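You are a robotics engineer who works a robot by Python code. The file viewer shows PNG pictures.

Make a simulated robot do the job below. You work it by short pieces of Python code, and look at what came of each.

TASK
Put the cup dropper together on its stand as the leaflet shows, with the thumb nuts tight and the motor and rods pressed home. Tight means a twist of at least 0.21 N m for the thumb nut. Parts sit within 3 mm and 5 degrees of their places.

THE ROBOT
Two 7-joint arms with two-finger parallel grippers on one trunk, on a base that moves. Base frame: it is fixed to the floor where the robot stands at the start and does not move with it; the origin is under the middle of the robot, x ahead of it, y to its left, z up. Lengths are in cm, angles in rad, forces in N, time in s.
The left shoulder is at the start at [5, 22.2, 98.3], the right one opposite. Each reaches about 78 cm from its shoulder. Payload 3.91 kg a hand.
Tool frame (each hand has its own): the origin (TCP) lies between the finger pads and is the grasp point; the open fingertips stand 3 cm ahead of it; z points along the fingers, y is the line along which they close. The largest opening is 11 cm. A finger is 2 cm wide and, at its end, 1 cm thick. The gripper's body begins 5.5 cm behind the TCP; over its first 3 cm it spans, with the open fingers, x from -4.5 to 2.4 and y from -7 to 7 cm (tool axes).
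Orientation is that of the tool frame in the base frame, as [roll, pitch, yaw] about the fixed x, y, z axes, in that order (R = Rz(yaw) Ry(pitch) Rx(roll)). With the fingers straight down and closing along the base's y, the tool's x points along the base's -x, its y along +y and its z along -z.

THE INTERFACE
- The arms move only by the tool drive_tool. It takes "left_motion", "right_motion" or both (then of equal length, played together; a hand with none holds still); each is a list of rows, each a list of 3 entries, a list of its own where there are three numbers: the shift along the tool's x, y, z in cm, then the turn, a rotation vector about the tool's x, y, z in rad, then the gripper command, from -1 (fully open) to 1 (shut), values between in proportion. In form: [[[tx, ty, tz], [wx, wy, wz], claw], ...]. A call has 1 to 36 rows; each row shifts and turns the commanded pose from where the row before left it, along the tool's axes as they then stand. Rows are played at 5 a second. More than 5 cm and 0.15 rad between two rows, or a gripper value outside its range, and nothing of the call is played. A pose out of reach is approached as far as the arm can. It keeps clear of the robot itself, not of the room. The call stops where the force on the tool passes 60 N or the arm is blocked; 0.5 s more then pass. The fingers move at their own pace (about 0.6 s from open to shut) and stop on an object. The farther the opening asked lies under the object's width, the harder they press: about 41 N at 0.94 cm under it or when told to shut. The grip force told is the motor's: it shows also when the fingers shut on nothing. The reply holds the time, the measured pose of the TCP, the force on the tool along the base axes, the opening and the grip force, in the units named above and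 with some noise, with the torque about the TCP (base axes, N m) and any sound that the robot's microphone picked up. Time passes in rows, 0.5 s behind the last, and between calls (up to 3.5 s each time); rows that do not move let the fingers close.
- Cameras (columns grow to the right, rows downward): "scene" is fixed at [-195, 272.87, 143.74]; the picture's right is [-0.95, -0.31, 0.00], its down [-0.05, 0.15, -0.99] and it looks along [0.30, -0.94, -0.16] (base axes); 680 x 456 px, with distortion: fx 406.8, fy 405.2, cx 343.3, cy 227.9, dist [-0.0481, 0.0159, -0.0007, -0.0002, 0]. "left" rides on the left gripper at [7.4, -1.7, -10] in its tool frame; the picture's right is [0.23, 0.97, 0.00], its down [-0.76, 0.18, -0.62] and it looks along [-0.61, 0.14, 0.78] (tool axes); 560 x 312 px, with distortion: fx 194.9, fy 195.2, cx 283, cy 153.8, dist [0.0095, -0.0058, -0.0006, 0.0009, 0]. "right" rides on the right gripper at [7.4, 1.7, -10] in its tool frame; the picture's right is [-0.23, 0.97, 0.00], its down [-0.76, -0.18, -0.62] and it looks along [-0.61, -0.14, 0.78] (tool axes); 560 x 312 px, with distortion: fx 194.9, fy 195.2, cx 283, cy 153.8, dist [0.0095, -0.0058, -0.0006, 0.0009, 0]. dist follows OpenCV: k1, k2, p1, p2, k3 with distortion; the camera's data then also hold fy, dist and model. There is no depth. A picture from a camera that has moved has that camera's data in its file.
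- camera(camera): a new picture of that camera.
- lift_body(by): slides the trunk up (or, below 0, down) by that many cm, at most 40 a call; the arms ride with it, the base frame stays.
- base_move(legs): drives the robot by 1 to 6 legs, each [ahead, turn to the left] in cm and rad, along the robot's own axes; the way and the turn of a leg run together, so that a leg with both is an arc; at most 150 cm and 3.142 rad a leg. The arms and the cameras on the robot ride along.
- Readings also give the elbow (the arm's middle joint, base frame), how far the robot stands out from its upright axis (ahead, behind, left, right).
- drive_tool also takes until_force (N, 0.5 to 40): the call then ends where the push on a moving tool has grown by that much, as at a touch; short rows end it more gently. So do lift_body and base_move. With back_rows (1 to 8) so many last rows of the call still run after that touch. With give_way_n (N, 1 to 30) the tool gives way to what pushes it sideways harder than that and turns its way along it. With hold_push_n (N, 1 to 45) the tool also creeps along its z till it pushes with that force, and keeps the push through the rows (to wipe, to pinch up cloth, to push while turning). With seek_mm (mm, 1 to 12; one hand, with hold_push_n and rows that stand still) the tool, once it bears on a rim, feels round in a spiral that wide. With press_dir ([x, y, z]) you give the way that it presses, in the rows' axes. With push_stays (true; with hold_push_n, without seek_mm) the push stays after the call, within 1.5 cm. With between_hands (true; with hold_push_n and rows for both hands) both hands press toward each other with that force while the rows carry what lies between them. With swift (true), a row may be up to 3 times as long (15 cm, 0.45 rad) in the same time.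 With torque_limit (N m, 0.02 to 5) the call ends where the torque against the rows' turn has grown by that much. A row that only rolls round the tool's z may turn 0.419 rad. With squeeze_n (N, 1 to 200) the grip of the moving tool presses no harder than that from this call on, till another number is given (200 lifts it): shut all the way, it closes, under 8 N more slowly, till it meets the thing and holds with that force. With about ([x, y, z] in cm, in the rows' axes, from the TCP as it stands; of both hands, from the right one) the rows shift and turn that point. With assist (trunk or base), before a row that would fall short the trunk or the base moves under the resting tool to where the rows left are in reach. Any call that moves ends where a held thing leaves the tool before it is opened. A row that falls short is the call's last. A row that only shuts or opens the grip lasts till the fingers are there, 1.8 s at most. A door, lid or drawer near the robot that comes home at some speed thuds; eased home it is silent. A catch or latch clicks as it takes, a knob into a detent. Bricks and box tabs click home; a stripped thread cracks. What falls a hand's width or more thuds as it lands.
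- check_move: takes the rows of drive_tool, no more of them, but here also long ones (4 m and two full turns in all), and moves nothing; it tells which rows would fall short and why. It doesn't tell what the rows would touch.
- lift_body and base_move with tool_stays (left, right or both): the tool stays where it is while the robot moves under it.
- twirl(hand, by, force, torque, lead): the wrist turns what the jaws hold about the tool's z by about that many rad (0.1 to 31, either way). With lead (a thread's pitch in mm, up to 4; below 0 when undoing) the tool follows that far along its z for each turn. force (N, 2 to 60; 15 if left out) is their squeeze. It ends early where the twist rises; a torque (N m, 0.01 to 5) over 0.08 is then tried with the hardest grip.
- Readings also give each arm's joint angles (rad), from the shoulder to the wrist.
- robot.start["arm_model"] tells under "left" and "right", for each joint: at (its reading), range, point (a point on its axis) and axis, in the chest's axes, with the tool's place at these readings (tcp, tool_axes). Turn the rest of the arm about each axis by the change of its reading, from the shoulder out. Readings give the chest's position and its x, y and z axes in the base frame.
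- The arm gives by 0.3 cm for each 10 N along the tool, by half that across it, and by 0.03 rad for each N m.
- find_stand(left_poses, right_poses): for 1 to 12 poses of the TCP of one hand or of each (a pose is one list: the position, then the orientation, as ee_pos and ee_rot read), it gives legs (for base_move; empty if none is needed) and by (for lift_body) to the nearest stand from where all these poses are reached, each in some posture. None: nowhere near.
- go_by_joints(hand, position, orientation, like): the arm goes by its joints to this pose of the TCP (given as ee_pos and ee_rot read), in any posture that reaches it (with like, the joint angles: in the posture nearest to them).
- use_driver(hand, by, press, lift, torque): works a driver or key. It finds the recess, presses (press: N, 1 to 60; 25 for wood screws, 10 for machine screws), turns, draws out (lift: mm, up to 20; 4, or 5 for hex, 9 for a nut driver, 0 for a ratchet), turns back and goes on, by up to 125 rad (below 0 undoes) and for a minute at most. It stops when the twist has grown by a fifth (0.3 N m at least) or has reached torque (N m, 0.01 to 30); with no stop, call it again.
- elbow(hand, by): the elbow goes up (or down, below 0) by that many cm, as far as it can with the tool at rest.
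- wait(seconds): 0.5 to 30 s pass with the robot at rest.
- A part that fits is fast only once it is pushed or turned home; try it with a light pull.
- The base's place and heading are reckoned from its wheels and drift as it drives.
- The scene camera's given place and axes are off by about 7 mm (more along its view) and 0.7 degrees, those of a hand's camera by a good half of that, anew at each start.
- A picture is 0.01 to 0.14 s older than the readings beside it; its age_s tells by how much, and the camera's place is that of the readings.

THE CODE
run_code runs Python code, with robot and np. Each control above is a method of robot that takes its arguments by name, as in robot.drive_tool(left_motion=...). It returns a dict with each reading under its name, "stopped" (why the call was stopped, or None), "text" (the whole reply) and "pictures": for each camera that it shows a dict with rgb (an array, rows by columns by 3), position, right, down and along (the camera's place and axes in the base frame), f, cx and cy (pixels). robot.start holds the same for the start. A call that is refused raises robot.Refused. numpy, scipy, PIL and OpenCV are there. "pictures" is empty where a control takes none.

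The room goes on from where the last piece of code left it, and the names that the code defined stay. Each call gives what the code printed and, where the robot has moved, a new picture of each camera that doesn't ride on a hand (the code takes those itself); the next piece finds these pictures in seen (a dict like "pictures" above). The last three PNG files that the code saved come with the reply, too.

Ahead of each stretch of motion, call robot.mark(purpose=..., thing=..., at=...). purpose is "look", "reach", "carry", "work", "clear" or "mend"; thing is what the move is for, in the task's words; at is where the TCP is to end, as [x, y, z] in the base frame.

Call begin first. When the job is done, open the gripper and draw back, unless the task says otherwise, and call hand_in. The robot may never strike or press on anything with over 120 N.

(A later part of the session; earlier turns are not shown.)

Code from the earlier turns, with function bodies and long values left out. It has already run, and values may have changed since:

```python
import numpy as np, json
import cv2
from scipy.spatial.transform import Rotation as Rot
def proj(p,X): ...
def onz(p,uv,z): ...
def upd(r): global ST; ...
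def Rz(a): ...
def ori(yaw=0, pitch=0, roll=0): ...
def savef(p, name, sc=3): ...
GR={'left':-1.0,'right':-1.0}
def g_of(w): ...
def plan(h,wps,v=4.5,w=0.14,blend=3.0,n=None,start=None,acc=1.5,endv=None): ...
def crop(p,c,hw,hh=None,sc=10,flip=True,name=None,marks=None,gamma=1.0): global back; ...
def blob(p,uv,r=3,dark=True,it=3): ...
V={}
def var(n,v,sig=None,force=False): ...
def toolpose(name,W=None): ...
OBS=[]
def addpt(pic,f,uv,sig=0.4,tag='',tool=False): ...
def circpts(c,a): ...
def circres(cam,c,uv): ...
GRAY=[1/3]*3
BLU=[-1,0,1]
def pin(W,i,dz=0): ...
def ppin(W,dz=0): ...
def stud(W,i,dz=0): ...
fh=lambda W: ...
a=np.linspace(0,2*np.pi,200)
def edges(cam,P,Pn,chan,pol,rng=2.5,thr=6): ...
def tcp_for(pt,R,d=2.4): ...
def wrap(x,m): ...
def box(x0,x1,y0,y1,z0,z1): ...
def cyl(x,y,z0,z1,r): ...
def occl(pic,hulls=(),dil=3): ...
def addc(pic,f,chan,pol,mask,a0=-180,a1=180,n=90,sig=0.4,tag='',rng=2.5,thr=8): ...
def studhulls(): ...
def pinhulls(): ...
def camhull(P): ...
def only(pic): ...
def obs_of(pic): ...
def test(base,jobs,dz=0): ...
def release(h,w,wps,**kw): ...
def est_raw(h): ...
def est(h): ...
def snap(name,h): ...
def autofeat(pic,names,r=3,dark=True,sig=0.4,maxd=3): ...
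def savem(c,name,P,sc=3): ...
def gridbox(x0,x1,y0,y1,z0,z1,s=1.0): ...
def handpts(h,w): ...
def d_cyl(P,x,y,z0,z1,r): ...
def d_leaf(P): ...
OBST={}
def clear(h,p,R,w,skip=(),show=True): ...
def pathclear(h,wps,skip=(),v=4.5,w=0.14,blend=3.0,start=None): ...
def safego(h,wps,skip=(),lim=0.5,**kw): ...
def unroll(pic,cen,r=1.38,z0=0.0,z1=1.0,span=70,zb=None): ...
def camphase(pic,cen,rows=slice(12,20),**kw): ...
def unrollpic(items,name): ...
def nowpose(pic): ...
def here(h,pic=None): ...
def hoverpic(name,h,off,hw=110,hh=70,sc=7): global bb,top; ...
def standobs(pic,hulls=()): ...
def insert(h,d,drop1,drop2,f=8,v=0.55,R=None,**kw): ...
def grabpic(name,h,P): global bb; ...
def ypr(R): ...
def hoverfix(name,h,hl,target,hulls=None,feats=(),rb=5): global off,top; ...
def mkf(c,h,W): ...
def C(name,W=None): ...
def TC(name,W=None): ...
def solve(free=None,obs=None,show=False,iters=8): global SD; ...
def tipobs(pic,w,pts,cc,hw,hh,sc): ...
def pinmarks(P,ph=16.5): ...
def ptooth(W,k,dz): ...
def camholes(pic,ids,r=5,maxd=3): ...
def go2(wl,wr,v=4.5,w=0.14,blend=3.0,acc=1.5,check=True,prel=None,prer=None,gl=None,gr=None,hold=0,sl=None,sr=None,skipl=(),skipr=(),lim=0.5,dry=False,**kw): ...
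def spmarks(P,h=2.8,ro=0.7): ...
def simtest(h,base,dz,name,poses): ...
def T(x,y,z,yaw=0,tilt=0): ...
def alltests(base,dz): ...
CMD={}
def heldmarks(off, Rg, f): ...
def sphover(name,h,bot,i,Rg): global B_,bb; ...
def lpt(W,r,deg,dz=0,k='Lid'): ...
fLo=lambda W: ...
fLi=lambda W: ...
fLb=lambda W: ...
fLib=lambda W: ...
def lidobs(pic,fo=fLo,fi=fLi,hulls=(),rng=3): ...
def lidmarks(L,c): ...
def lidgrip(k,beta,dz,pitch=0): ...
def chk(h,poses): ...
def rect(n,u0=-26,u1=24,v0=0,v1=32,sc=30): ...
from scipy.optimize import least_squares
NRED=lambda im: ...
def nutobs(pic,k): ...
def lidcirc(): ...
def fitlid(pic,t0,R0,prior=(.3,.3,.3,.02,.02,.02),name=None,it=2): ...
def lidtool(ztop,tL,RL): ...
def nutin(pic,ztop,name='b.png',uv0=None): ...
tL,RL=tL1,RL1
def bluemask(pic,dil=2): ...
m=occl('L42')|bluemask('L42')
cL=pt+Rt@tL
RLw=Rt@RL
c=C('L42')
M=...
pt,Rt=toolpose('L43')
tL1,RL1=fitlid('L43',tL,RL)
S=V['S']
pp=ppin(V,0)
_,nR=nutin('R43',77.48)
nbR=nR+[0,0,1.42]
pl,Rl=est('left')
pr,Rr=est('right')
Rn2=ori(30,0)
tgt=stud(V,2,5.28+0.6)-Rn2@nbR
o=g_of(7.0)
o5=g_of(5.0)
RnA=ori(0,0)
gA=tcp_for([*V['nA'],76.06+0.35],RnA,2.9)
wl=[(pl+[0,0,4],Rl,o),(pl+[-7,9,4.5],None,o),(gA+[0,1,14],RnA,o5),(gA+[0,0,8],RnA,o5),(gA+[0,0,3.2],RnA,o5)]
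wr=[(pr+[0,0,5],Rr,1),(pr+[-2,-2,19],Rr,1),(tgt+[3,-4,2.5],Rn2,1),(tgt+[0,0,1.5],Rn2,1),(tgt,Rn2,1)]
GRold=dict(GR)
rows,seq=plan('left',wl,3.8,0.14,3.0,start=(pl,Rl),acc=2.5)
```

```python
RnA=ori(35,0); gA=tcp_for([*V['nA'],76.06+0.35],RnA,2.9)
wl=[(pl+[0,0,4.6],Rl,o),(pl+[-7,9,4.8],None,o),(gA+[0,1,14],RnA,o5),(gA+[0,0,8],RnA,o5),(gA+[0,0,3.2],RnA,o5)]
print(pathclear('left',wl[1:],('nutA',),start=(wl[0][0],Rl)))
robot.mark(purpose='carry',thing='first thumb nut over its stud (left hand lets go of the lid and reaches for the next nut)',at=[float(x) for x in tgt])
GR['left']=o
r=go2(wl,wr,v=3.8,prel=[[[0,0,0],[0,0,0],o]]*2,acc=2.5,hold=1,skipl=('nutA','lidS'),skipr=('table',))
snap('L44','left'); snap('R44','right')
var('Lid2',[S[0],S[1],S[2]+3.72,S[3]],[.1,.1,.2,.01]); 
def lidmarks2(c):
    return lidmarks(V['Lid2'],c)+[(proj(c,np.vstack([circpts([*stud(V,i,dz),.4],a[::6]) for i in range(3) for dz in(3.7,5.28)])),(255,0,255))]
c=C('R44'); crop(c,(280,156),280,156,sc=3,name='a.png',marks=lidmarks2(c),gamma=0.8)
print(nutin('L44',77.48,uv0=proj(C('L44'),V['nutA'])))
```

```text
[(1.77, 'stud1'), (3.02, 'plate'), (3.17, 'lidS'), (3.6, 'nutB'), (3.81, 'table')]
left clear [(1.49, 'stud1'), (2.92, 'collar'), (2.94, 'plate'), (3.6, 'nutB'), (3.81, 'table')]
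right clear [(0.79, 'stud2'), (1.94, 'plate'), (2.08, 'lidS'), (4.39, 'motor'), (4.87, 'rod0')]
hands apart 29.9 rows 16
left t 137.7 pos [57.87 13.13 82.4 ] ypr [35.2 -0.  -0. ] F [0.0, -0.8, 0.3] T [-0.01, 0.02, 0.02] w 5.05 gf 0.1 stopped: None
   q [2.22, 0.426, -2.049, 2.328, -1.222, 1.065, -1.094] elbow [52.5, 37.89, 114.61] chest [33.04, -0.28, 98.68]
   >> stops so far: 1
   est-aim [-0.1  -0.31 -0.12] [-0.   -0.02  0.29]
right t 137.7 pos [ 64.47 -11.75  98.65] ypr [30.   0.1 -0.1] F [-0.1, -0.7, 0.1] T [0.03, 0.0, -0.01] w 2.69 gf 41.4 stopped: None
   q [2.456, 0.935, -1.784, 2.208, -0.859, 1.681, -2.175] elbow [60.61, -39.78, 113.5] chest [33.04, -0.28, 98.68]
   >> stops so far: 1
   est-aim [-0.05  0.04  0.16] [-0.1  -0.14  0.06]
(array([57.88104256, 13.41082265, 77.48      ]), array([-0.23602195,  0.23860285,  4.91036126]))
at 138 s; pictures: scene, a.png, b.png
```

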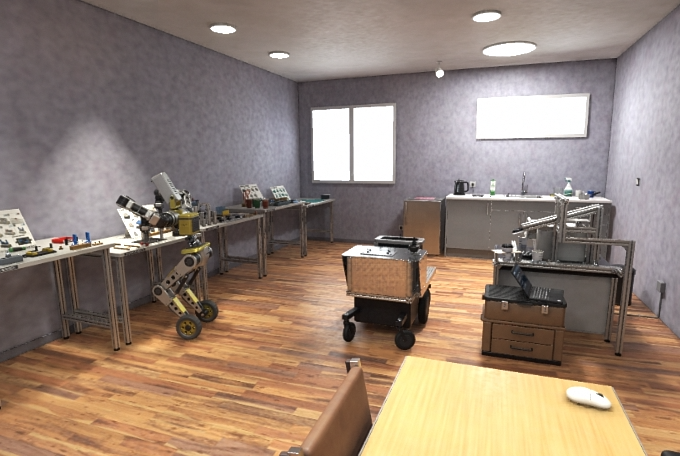

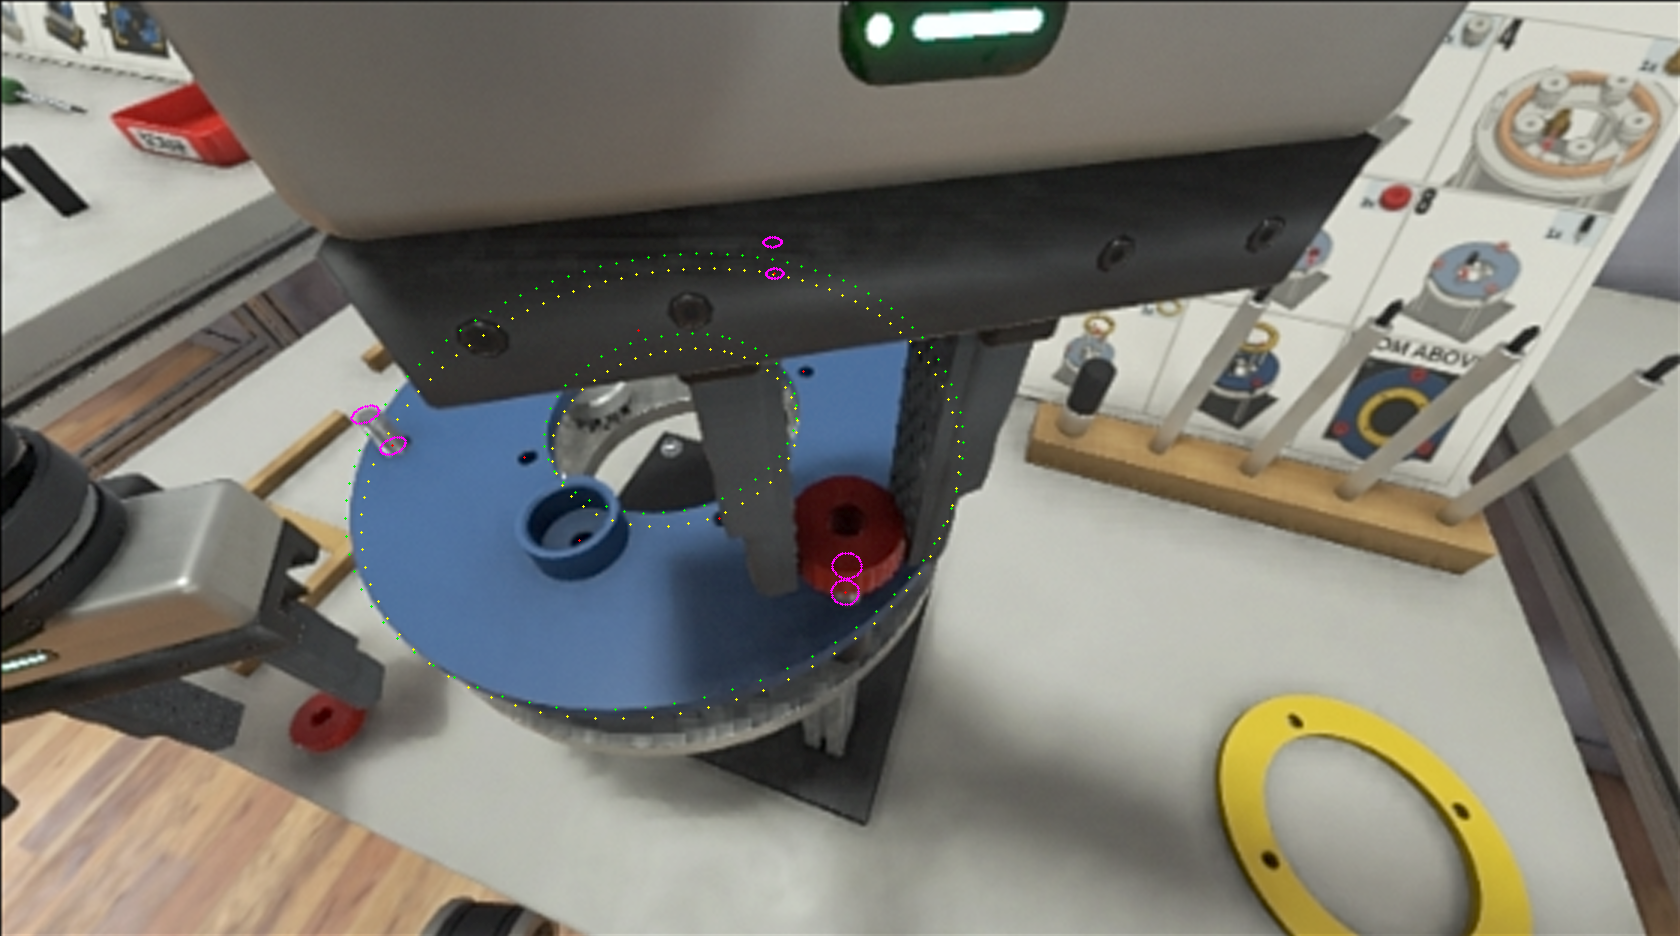

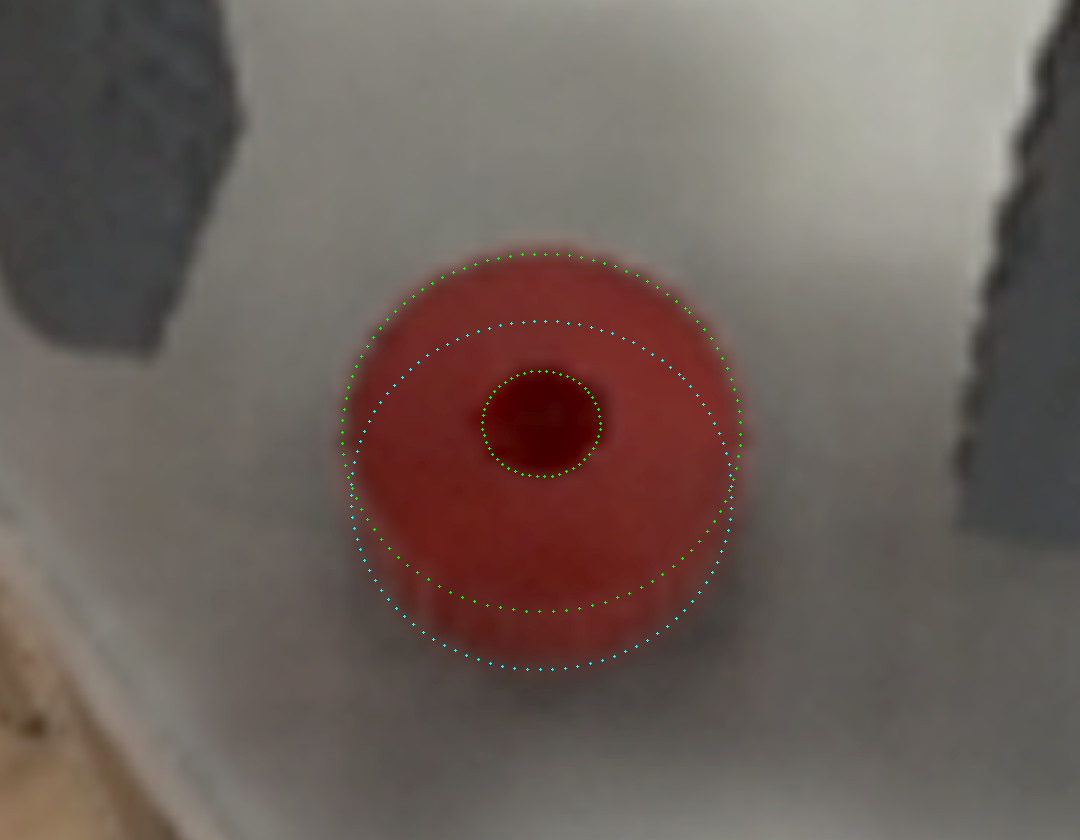

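```python
fo2=lambda W:[*W['Lid2'][:3],W['Rlo'][0]]; fi2=lambda W:[*W['Lid2'][:3],W['Rli'][0]]
var('hcol',[1.2],[0.1]); var('rcol',[1.5],[0.05])
OBS.append(dict(next(o for o in OBS if o['tag']=='lidlh0')))
print({k:v for k,v in OBS.pop().items()})
```

```text
{'k': 'g', 'pic': None, 'tool': False, 'f': <function <lambda> at 0x7f60ae7e5300>, 'sig': 0.4, 'tag': 'lidlh0'}
at 138 s; pictures: none, as the robot has not moved
```

```python
OBS.append(dict(k='g',pic=None,tool=False,f=lambda W,cam:np.r_[(W['Lid2'][:2]-W['S'][:2])/0.03,(W['Lid2'][3]-W['S'][3])/0.003,(W['Lid2'][2]-W['S'][2]-3.7)/0.1],sig=1,tag='lid2tie'))
HOLE={'r45':(5.277,45),'r135':(5.277,135),'r225':(5.277,225),'r315':(5.277,315)}
def rhole(W,d,dz=0): return lpt(W,W['rrod'][0],d,dz,'Lid2')
def colp(W,dz=0): return lpt(W,W['rpp'][0],180,dz,'Lid2')
NUTS=[]; RODS=[]; MOTOR=[]
def lid2obs(pic,hulls=()):
    c=C(pic); cl=colp(V); zl=V['Lid2'][2]
    H=list(hulls)+[cyl(*stud(V,i)[:2],zl,zl+1.7,1.6 if i in NUTS else .5) for i in range(3)]+[cyl(*rhole(V,d)[:2],zl,zl+14,.6) for d in RODS]+([cyl(cl[0],cl[1],zl,zl+6,1.25)] if MOTOR else [])
    m0=occl(pic,H); m=occl(pic,H+[cyl(cl[0],cl[1],zl,zl+1.25,1.55)]); L=V['Lid2']; cp=c['position']; dd=np.hypot(cp[0]-L[0],cp[1]-L[1]); a0=np.degrees(np.arctan2(cp[1]-L[1],cp[0]-L[0])); hw=np.degrees(np.arccos(min(1,10.74/dd))); hi=np.degrees(np.arccos(min(1,4.59/dd)))
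    n1=len(addc(pic,fo2,BLU,-1,m,a0+hw+3,a0+360-hw-3,tag='lid2out',thr=12,rng=2.5)); n2=len(addc(pic,fi2,BLU,1,m,a0-hi+5,a0+hi-5,n=30,tag='lid2in',thr=12,rng=2.5)) if hi>10 else 0
    print(pic,'rim',n1,n2,end=' ')
    for d in(45,135,225,315):
        P=rhole(V,d); uv=proj(c,P); ring=proj(c,circpts([*P,0.4],a[::8]))
        if ring.min()<2 or ring[:,0].max()>557 or ring[:,1].max()>309 or m[ring[:,1].round().astype(int),ring[:,0].round().astype(int)].any(): continue
        e=edges(c,circpts([*P,.33],np.linspace(0,2*np.pi,25)[:-1]),circpts([*P,.38],np.linspace(0,2*np.pi,25)[:-1]),[0,0,1],1,2.2,8)
        if len(e)<17: continue
        Pz=np.array([onz(c,q,P[2]) for q in e])[:,:2]; x=least_squares(lambda x:np.hypot(Pz[:,0]-x[0],Pz[:,1]-x[1])-x[2],[P[0],P[1],.33],loss='soft_l1',f_scale=.02).x
        q=proj(c,[x[0],x[1],P[2]]); addpt(pic,lambda W,d=d:rhole(W,d),q,0.3,'rh%d'%d); print(d,np.round(q-uv,1),end=' ')
    print()
def nuthover(name,h,nb,i,feats=('yh0','yh1','yh2','yh3'),new=True):
    if new: snap(name,h)
    pt,Rt=toolpose(name); B=pt+Rt@nb; lid2obs(name,[cyl(B[0],B[1],B[2],B[2]+1.45,1.55)]); autofeat(name,feats,r=4,maxd=2); solve()
    c=C(name); pt,Rt=toolpose(name); B=pt+Rt@nb; s=stud(V,i); cc=proj(c,B+[0,0,0.3]); zl=V['Lid2'][2]
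    crop(c,cc,45,40,sc=12,name='a.png',marks=[proj(c,np.vstack([circpts([B[0],B[1],B[2]+1.42,1.42],a[::2]),circpts([B[0],B[1],B[2]+1.42,.43],a[::4]),circpts([B[0],B[1],B[2]+.42,1.42],a[::2])])),(proj(c,np.vstack([circpts([s[0],s[1],zl,.42],a[::5]),circpts([s[0],s[1],s[2]+5.28,.4],a[::5])])),(0,255,255)),(proj(c,circpts(fo2(V),np.linspace(0,6.283,400))),(255,255,0))],gamma=0.65)
    print('need',np.round((s-B)[:2],2),'over stud',round(B[2]-s[2]-5.28,2),'pose-cmd',np.round(pt-CMD[h][0],2) if CMD.get(h) else None,np.round(ypr(Rt),1),'pic',np.round(V['pic_'+name][:3],2),'lid',np.round(V['Lid2'],3)); return s+[0,0,5.28]-B
d=nuthover('R44','right',nbR,2,new=False)
```

```text
R44 rim 18 4 135 [-0.9 -0.1] 
   yh0 [-0.2 -0.1]   yh2 [-0.3  0.2]   yh3 [-0.5  0.1]
need [ 0.08 -0.06] over stud 0.76 pose-cmd [-0.09  0.07  0.16] [30.1  0.1 -0.1] pic [-0.03  0.03  0.01] lid [ 6.9793e+01 -3.8480e+00  9.3080e+01 -5.0000e-02]
at 138 s; pictures: a.png
```

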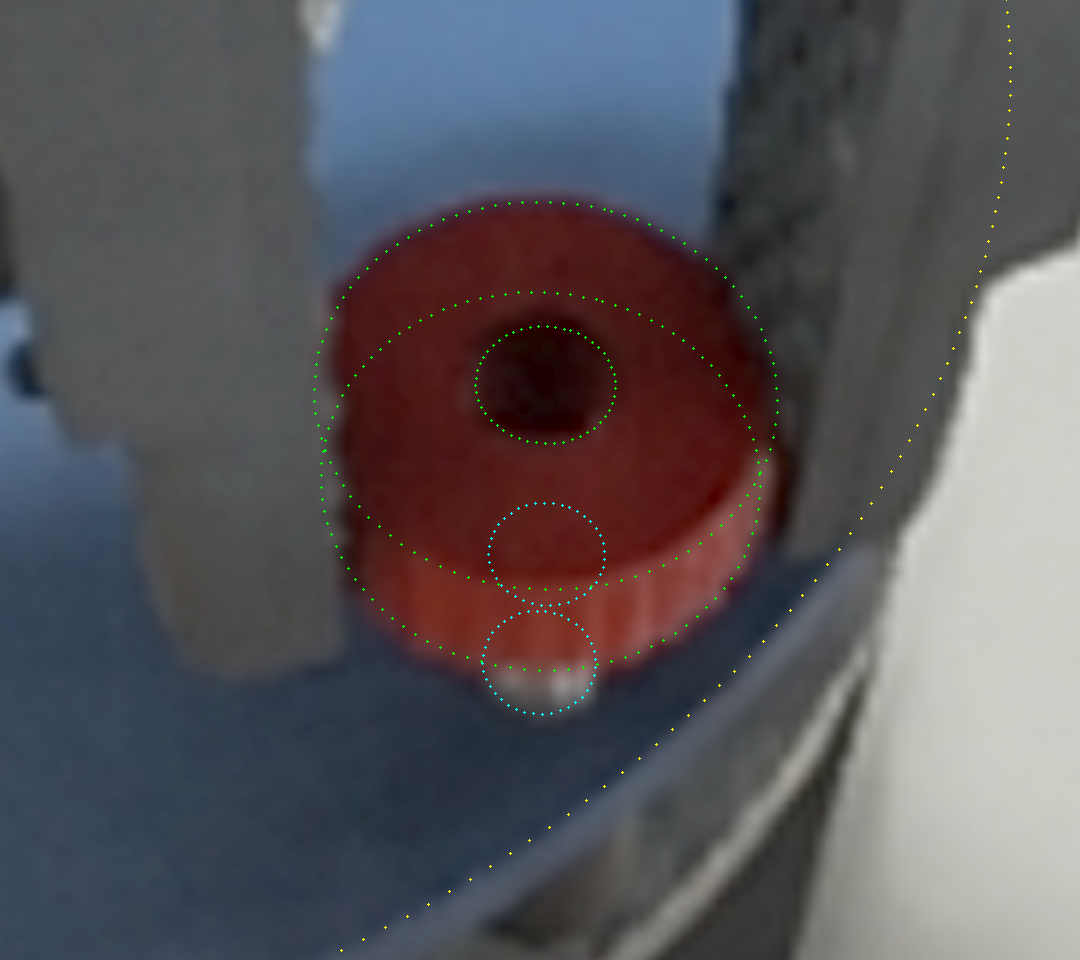

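```python
robot.mark(purpose='carry',thing='first thumb nut onto its stud',at=[float(x) for x in est('right')[0]+[0.04,-0.05,-1.0]])
r=insert('right',(0.04,-0.05),0.45,2.3,f=5,v=0.35)
snap('R45','right'); pt,Rt=toolpose('R45'); B=pt+Rt@nbR; print('nut bottom rel stud top',np.round(B-stud(V,2,5.28),2))
c=C('R45'); crop(c,proj(c,B),45,40,sc=12,name='a.png',gamma=0.65)
```

```text
right t 139.8 pos [ 64.5  -11.86  96.86] ypr [30.   0.1 -0.1] F [0.2, 0.6, -0.1] T [0.04, -0.01, 0.0] w 2.69 gf 40.8 stopped: stopped in row 8 (right hand): the force on the tool changed by as much as was asked; the commanded pose now lies on the row's line, as far along as the tool got
   q [2.419, 0.956, -1.794, 2.25, -0.902, 1.649, -2.164] elbow [60.86, -40.24, 112.32] chest [33.04, -0.28, 98.68]
   >> stops so far: 1
   >> stopped in row 8 (right hand): the force on the tool changed by as much as was asked; the commanded pose now lies on the row's line, as far along as the tool got
   est-aim [ 0.09 -0.12  0.49] [0.12 0.01 0.01]
nut bottom rel stud top [ 0.08 -0.13 -1.06]
at 140 s; pictures: scene, a.png
```

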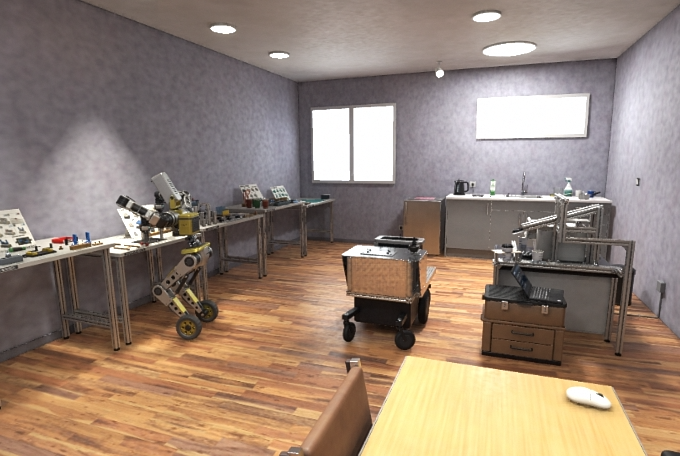

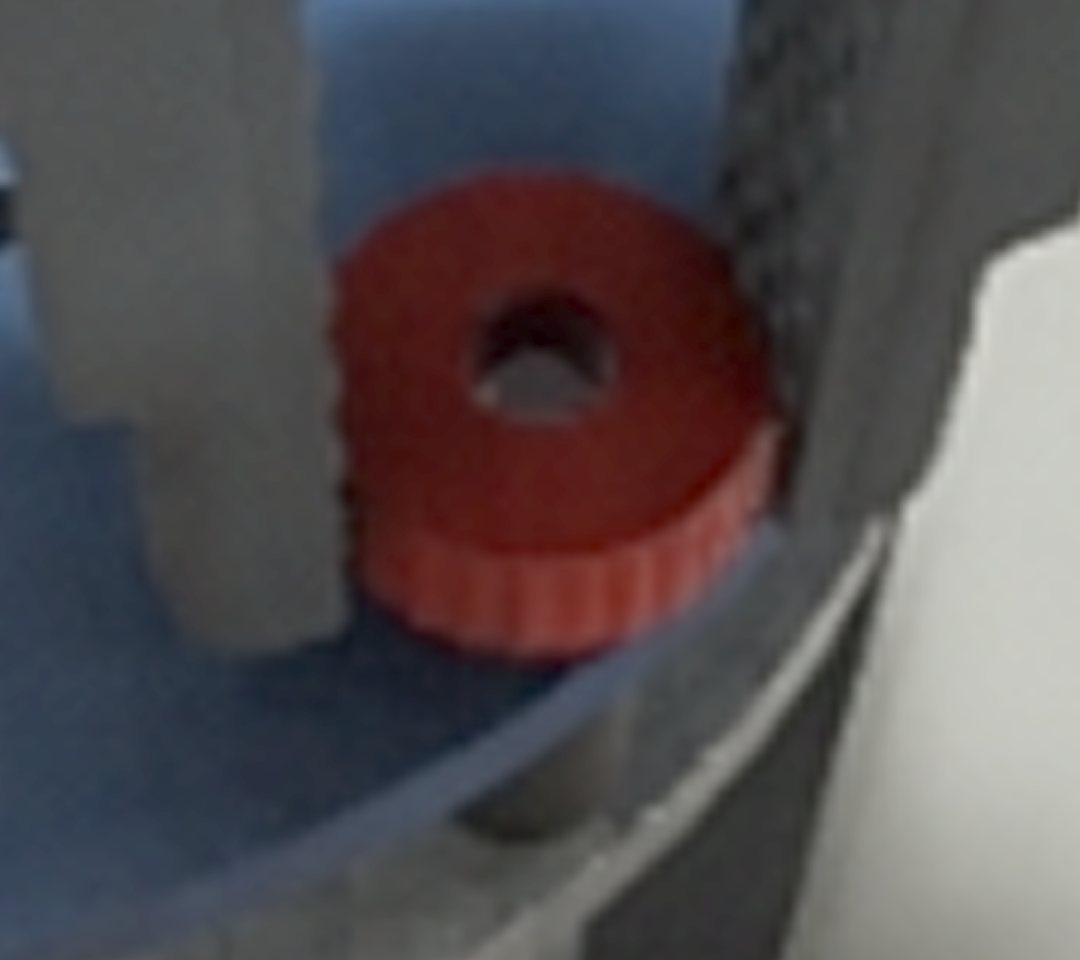

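```python
robot.mark(purpose='work',thing='first thumb nut: screw down tight',at=[float(x) for x in est('right')[0]+[0,0,-0.5]])
r=robot.twirl(hand='right',by=31,force=15,torque=0.3,lead=1.25); upd(r); CMD['right']=None; print(r['text'])
snap('R46','right'); pt,Rt=toolpose('R46'); print(np.round(pt,2),np.round(ypr(Rt),1),np.round(stud(V,2),2))
c=C('R46'); crop(c,proj(c,stud(V,2,4.5)),45,40,sc=12,name='a.png',gamma=0.65); savef(c,'b.png')
```

```text
time: 198.7
left_ee_pos: [57.86, 13.13, 82.42]
left_ee_rot: [-3.141, 0.0, -2.527]
left_wrist_force: [-0.2, 0.0, -0.2]
left_mean force: [0.03, -0.2, 0.07]
left_ft_torque: [0.02, 0.01, -0.02]
left_gripper_width: 5.05
left_grasp_force: 0.0
left_joint angles: [2.22, 0.426, -2.049, 2.328, -1.222, 1.066, -1.094]
left_elbow: [52.57, 38.28, 114.78]
right_ee_pos: [64.35, -11.95, 96.69]
right_ee_rot: [3.132, 0.004, -1.362]
right_wrist_force: [-1.1, -0.4, -0.2]
right_mean force: [-0.14, -0.12, 0.1]
right_ft_torque: [0.06, 0.05, -0.01]
right_gripper_width: 4.24
right_grasp_force: 0.0
right_joint angles: [1.983, 0.958, -1.319, 2.255, -0.988, 1.848, 3.009]
right_elbow: [65.01, -39.22, 106.51]
trunk travel left (down, up): [-22.8, 25.4]
robot x, y, heading: [32.98, -0.31, 0.233]
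stands out: [34.6, 29.3, 39.6, 51.8]
chest position: [33.01, -0.31, 98.64]
chest axes: [[0.9726, 0.2326, 0.0], [-0.2326, 0.9726, 0.0], [0.0, 0.0, 1.0]]
stops so far: 1
fingers rolled: 20.769
strokes: 7
[ 64.47 -12.11  96.7 ] [102.1   0.2   0.5] [ 64.52 -11.98  89.4 ]
at 199 s; pictures: scene, a.png, b.png
```

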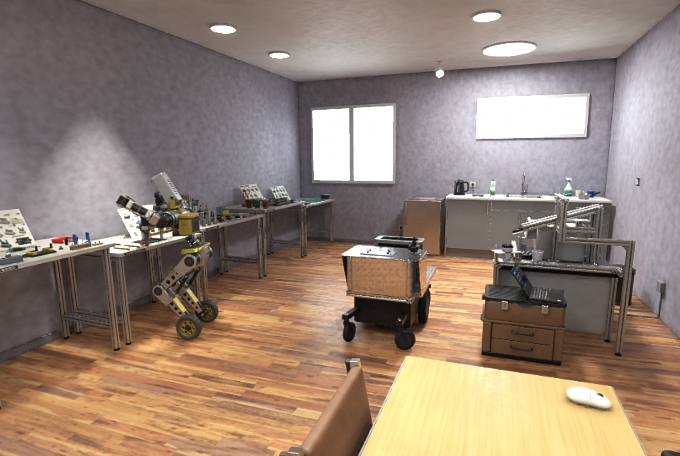

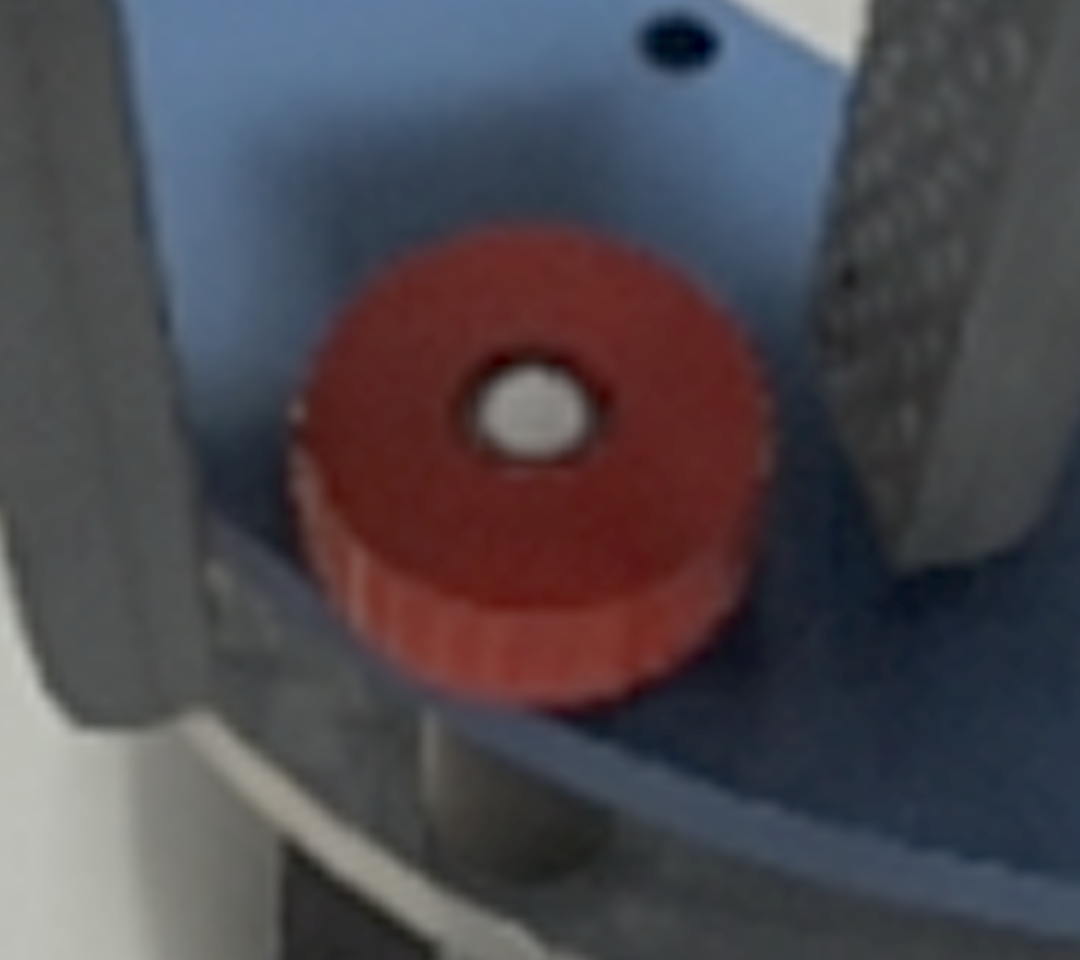

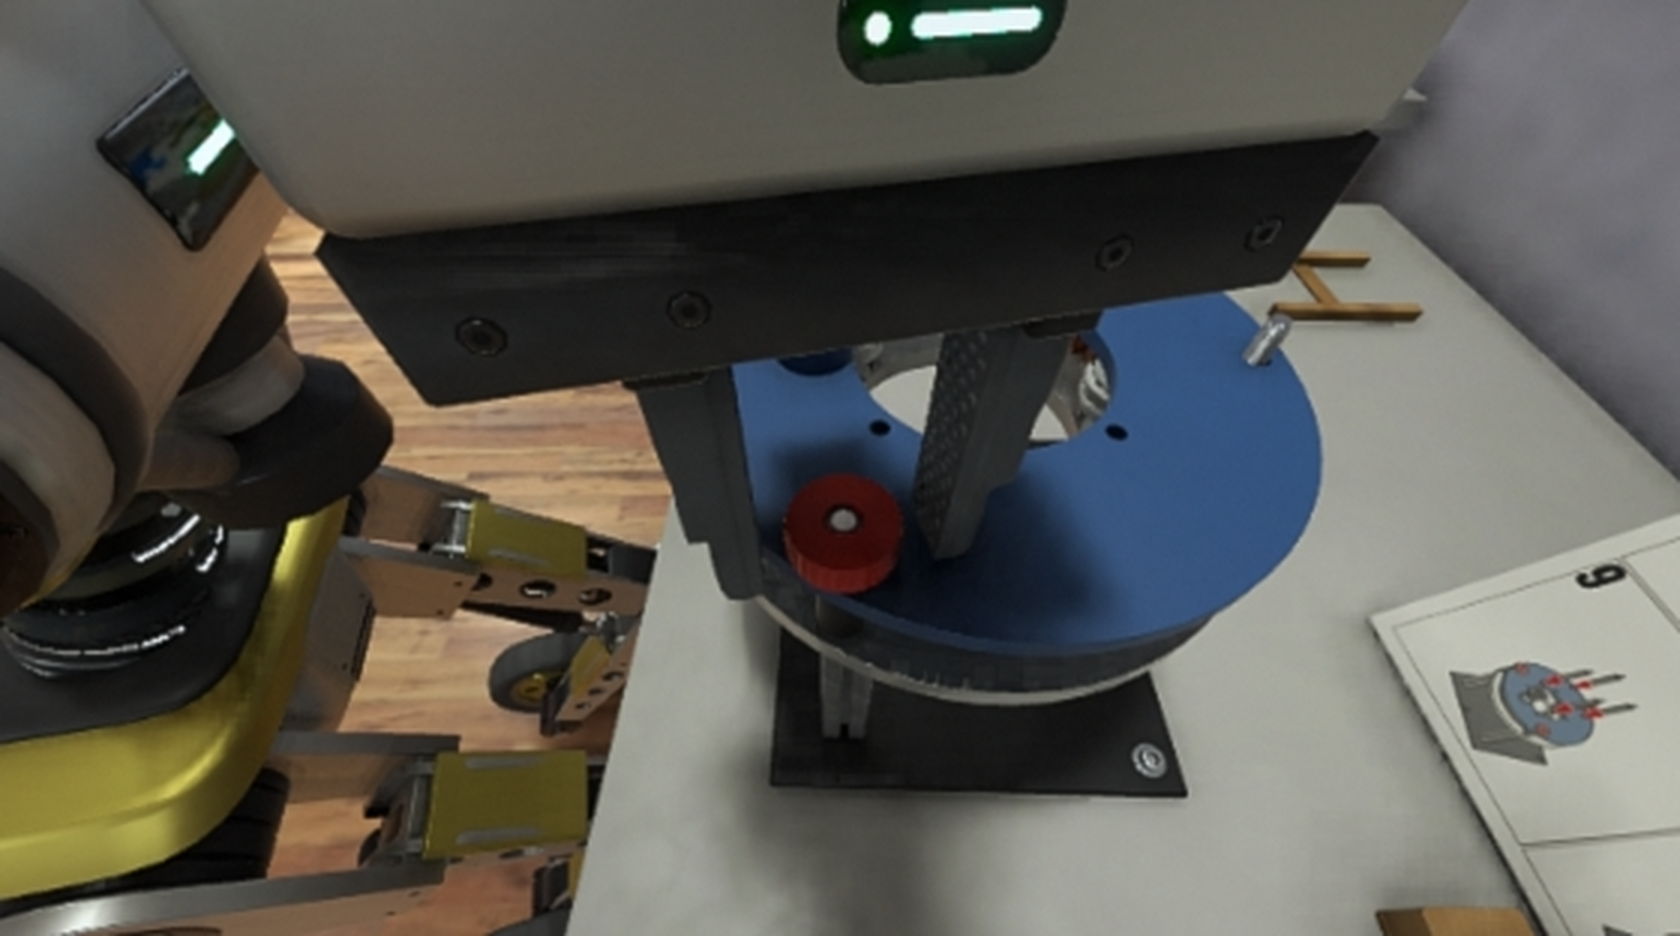

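```python
print({k:v for k,v in r.items() if k not in('pictures','text') and not k.startswith(('left','right'))})
GR['right']=g_of(4.24)
s=stud(V,2); lid2obs('R46',[cyl(s[0],s[1],93,95,1.6)]); solve(); c=C('R46'); print(np.round(V['pic_R46'],3),np.round(V['Lid2'],3))
def nutz(pic,i,name='a.png'):
    c=C(pic); s=stud(V,i); best=[]; cp=c['position']; a0=np.arctan2(cp[1]-s[1],cp[0]-s[0]); z=94.7
    for it in range(3):
        aa=np.linspace(a0+1.7,a0+2*np.pi-1.7,30); e=edges(c,circpts([s[0],s[1],z,1.42],aa),circpts([s[0],s[1],z,1.5],aa),NRED,-1,3,15); m=occl(pic); e=e[~m[e[:,1].round().astype(int),e[:,0].round().astype(int)]]
        x=least_squares(lambda x:circres(c,np.array([s[0],s[1],x[0],x[1]]),e),[z,1.42],loss='soft_l1',f_scale=.3).x; z=x[0]
    crop(c,proj(c,[s[0],s[1],94.4]),40,36,sc=14,name=name,gamma=0.65,marks=[proj(c,circpts([s[0],s[1],z,x[1]],a[::2])),proj(c,circpts([s[0],s[1],z,.45],a[::4])),proj(c,circpts([s[0],s[1],z-1,x[1]],a[::2])),(proj(c,circpts([s[0],s[1],s[2]+5.28,.3],a[::4])),(255,0,255))])
    print(pic,'nut top over lid',round(z-V['Lid2'][2],2),'r',round(x[1],2),'stud top over lid',round(s[2]+5.28-V['Lid2'][2],2)); return z
nutz('R46',2)
```

```text
{'stopped': None, 'time': 198.7, 'trunk travel left (down, up)': [-22.8, 25.4], 'robot x, y, heading': [32.98, -0.31, 0.233], 'stands out': [34.6, 29.3, 39.6, 51.8], 'chest position': [33.01, -0.31, 98.64], 'chest axes': [[0.9726, 0.2326, 0.0], [-0.2326, 0.9726, 0.0], [0.0, 0.0, 1.0]], 'stops so far': 1, 'fingers rolled': 20.769, 'strokes': 7}
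R46 rim 20 12 225 [ 0.5 -0. ] 315 [-0.1  0. ] 
[ 0.018  0.024 -0.02  -0.     0.     0.   ] [ 6.9788e+01 -3.8670e+00  9.3103e+01 -5.0000e-02]
R46 nut top over lid 1.65 r 1.43 stud top over lid 1.57
at 199 s; pictures: a.png
```

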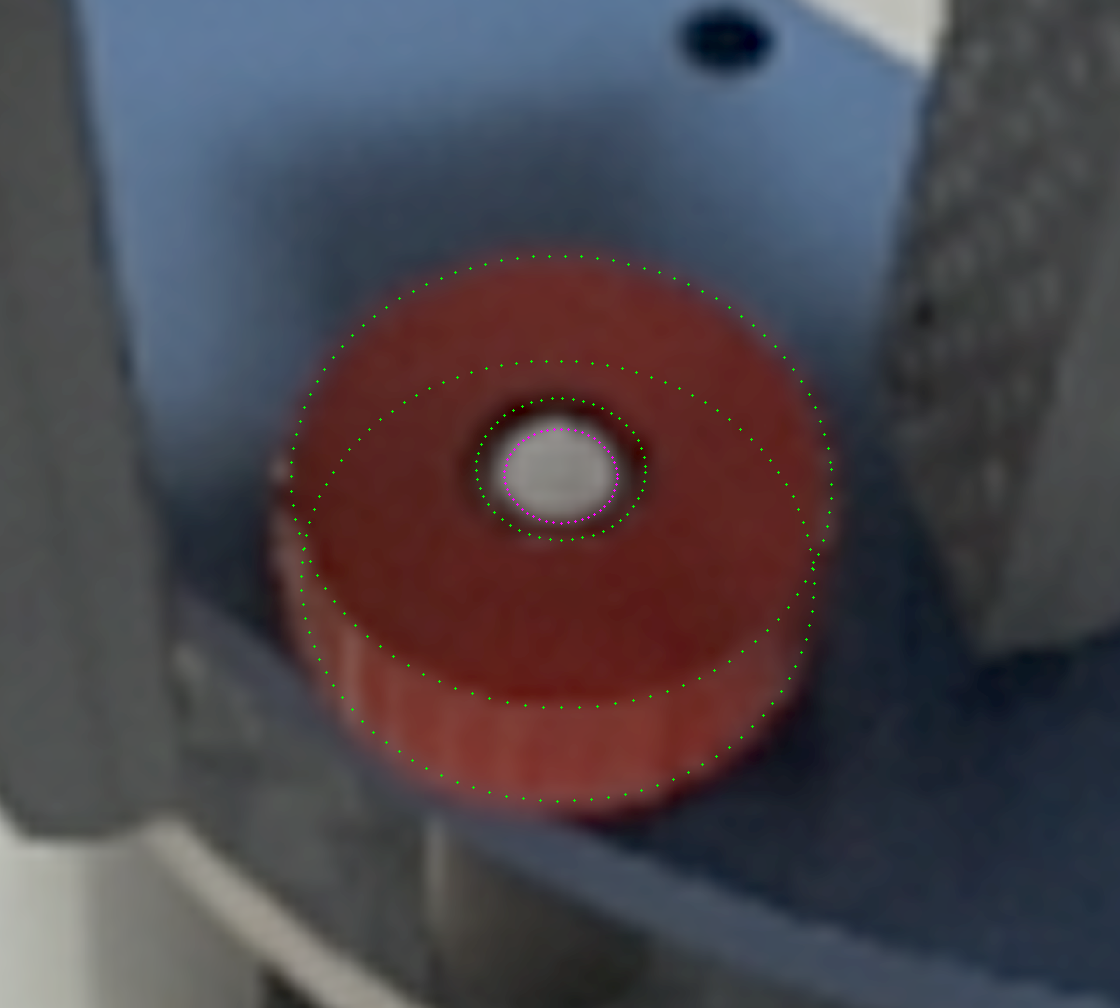

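```python
robot.mark(purpose='work',thing='first thumb nut: screw down tight',at=[float(x) for x in est('right')[0]+[0,0,-0.2]])
r=robot.twirl(hand='right',by=20,force=15,torque=0.3,lead=1.25); upd(r); CMD['right']=None; print('\n'.join(l for l in r['text'].split('\n') if not l.startswith('left')))
snap('R47','right'); pt,Rt=toolpose('R47'); print(np.round(pt,2),np.round(ypr(Rt),1),np.round(stud(V,2),2))
lid2obs('R47',[cyl(s[0],s[1],93,95,1.6)]); solve(); nutz('R47',2); savef(C('R47'),'b.png')
```

```text
time: 244.2
right_ee_pos: [64.59, -11.96, 96.43]
right_ee_rot: [3.142, 0.011, -0.479]
right_wrist_force: [-0.3, -0.5, -0.5]
right_mean force: [0.03, -0.06, -0.2]
right_ft_torque: [-0.01, -0.01, 0.03]
right_gripper_width: 4.24
right_grasp_force: 0.1
right_joint angles: [1.937, 0.958, -1.274, 2.255, -0.997, 1.866, 2.135]
right_elbow: [65.41, -39.03, 105.66]
trunk travel left (down, up): [-22.9, 25.4]
robot x, y, heading: [32.98, -0.31, 0.233]
stands out: [34.7, 29.3, 39.6, 51.9]
chest position: [33.01, -0.31, 98.64]
chest axes: [[0.9726, 0.2326, 0.0], [-0.2326, 0.9726, 0.0], [0.0, 0.0, 1.0]]
stops so far: 1
fingers rolled: 8.378
strokes: 5
stopped: the twist at the wrist rose to the torque asked for
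[ 64.69 -12.06  96.48] [152.7   0.7  -0. ] [ 64.52 -11.99  89.4 ]
R47 rim 41 17 45 [-0.3 -0.4] 135 [-0.3 -0.4] 315 [-0.4 -0.4] 
R47 nut top over lid 1.57 r 1.41 stud top over lid 1.59
at 244 s; pictures: scene, a.png, b.png
```

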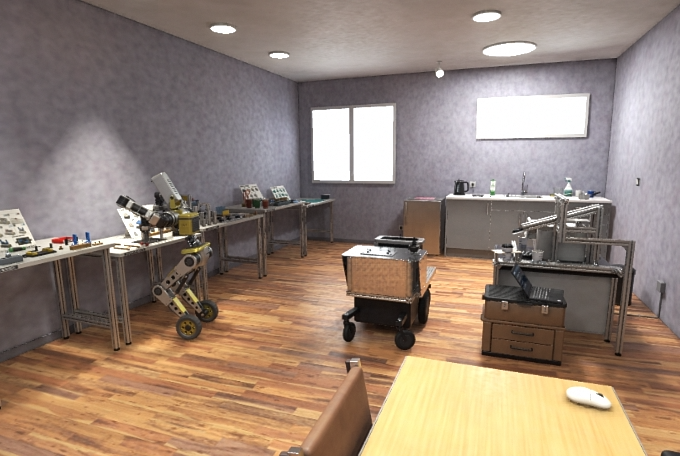

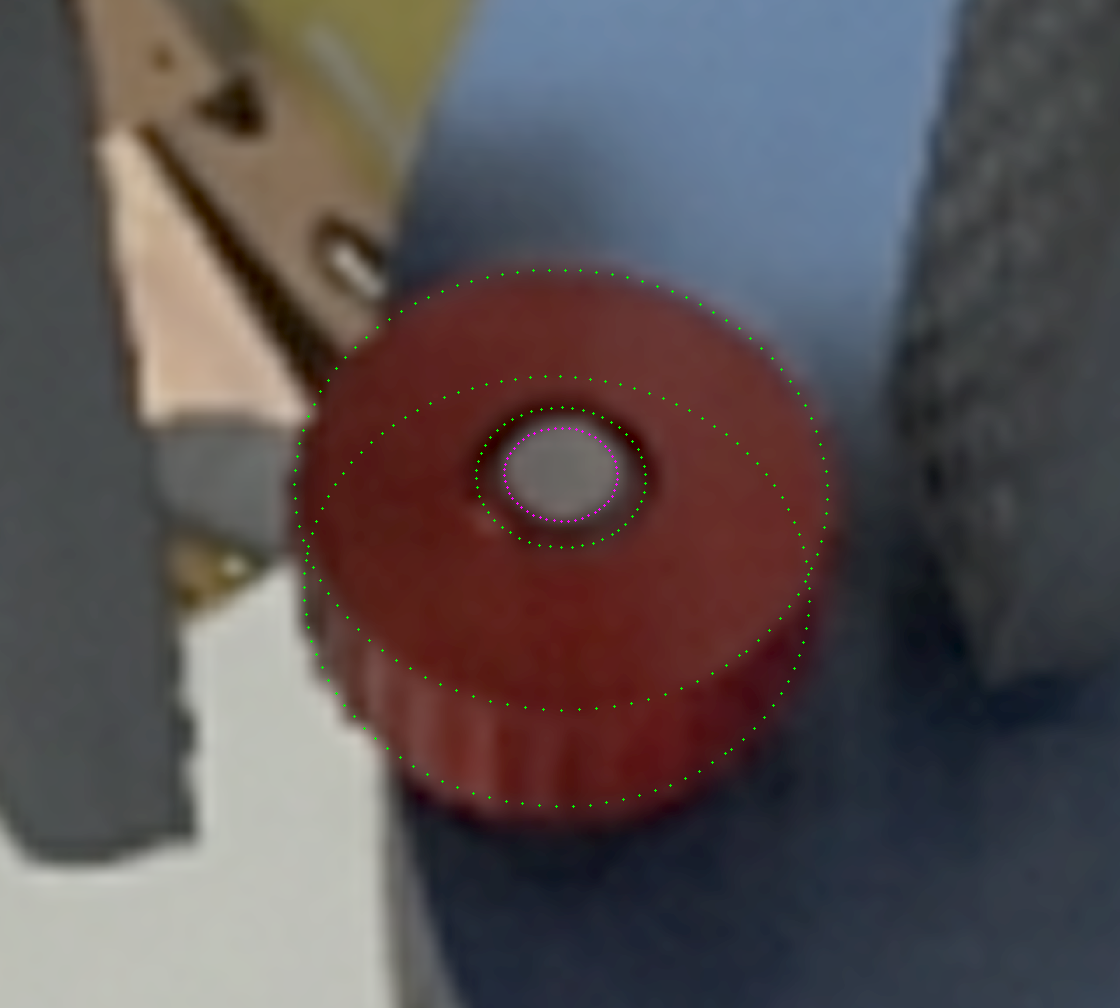

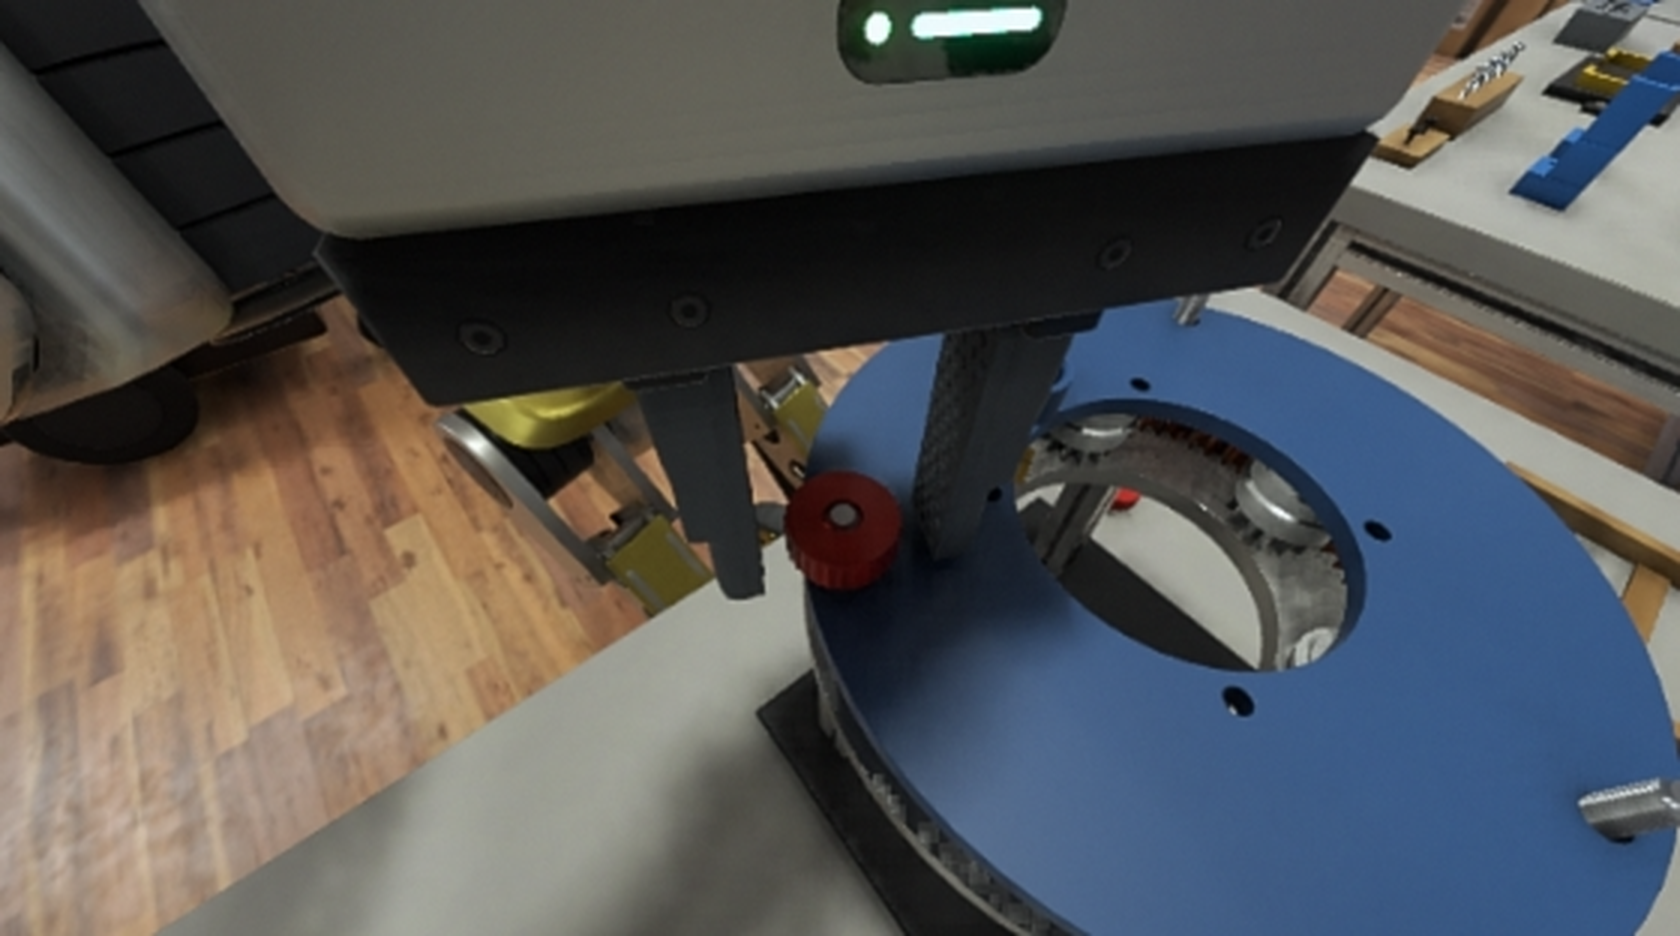

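```python
NUTS.append(2); s=stud(V,2); OBST['nut2']=(s[0],s[1],93,94.7,1.5); GR['right']=g_of(4.24)
pt,Rt=toolpose('L44'); c=C('R44')
def ring(x0,x1,y0,y1,z): 
    t=np.linspace(0,1,25); return np.vstack([np.c_[x0+(x1-x0)*t,0*t+y,0*t+z] for y in(y0,y1)]+[np.c_[0*t+x,y0+(y1-y0)*t,0*t+z] for x in(x0,x1)])@Rt.T+pt
M=[proj(c,ring(-4.5,2.4,-7,7,-5.5)),(proj(c,ring(-4.5,2.4,-7,7,-8.5)),(255,255,0)),(proj(c,ring(-4.8,3.2,-7,7,-13)),(255,0,0)),(proj(c,np.c_[4*np.cos(a),4*np.sin(a),0*a-15]@Rt.T+pt),(0,255,255))]
crop(c,(480,110),80,75,sc=7,name='a.png',marks=M,gamma=0.7)
c=C('R44'); crop(c,proj(c,V['motor']-[0,0,2.5]),28,28,sc=16,name='b.png',gamma=0.7,marks=[proj(c,np.vstack([circpts([*V['motor'][:2],z,1.1],a[::4]) for z in(84.05,81,78.8)]))])
c=C('R36'); uv=proj(c,V['motor']-[0,0,2.5]); print(uv); crop(c,(280,156),280,156,sc=3,name='c.png',gamma=0.7)
```

```text
[493.50579306 199.29746262]
at 244 s; pictures: a.png, b.png, c.png
```

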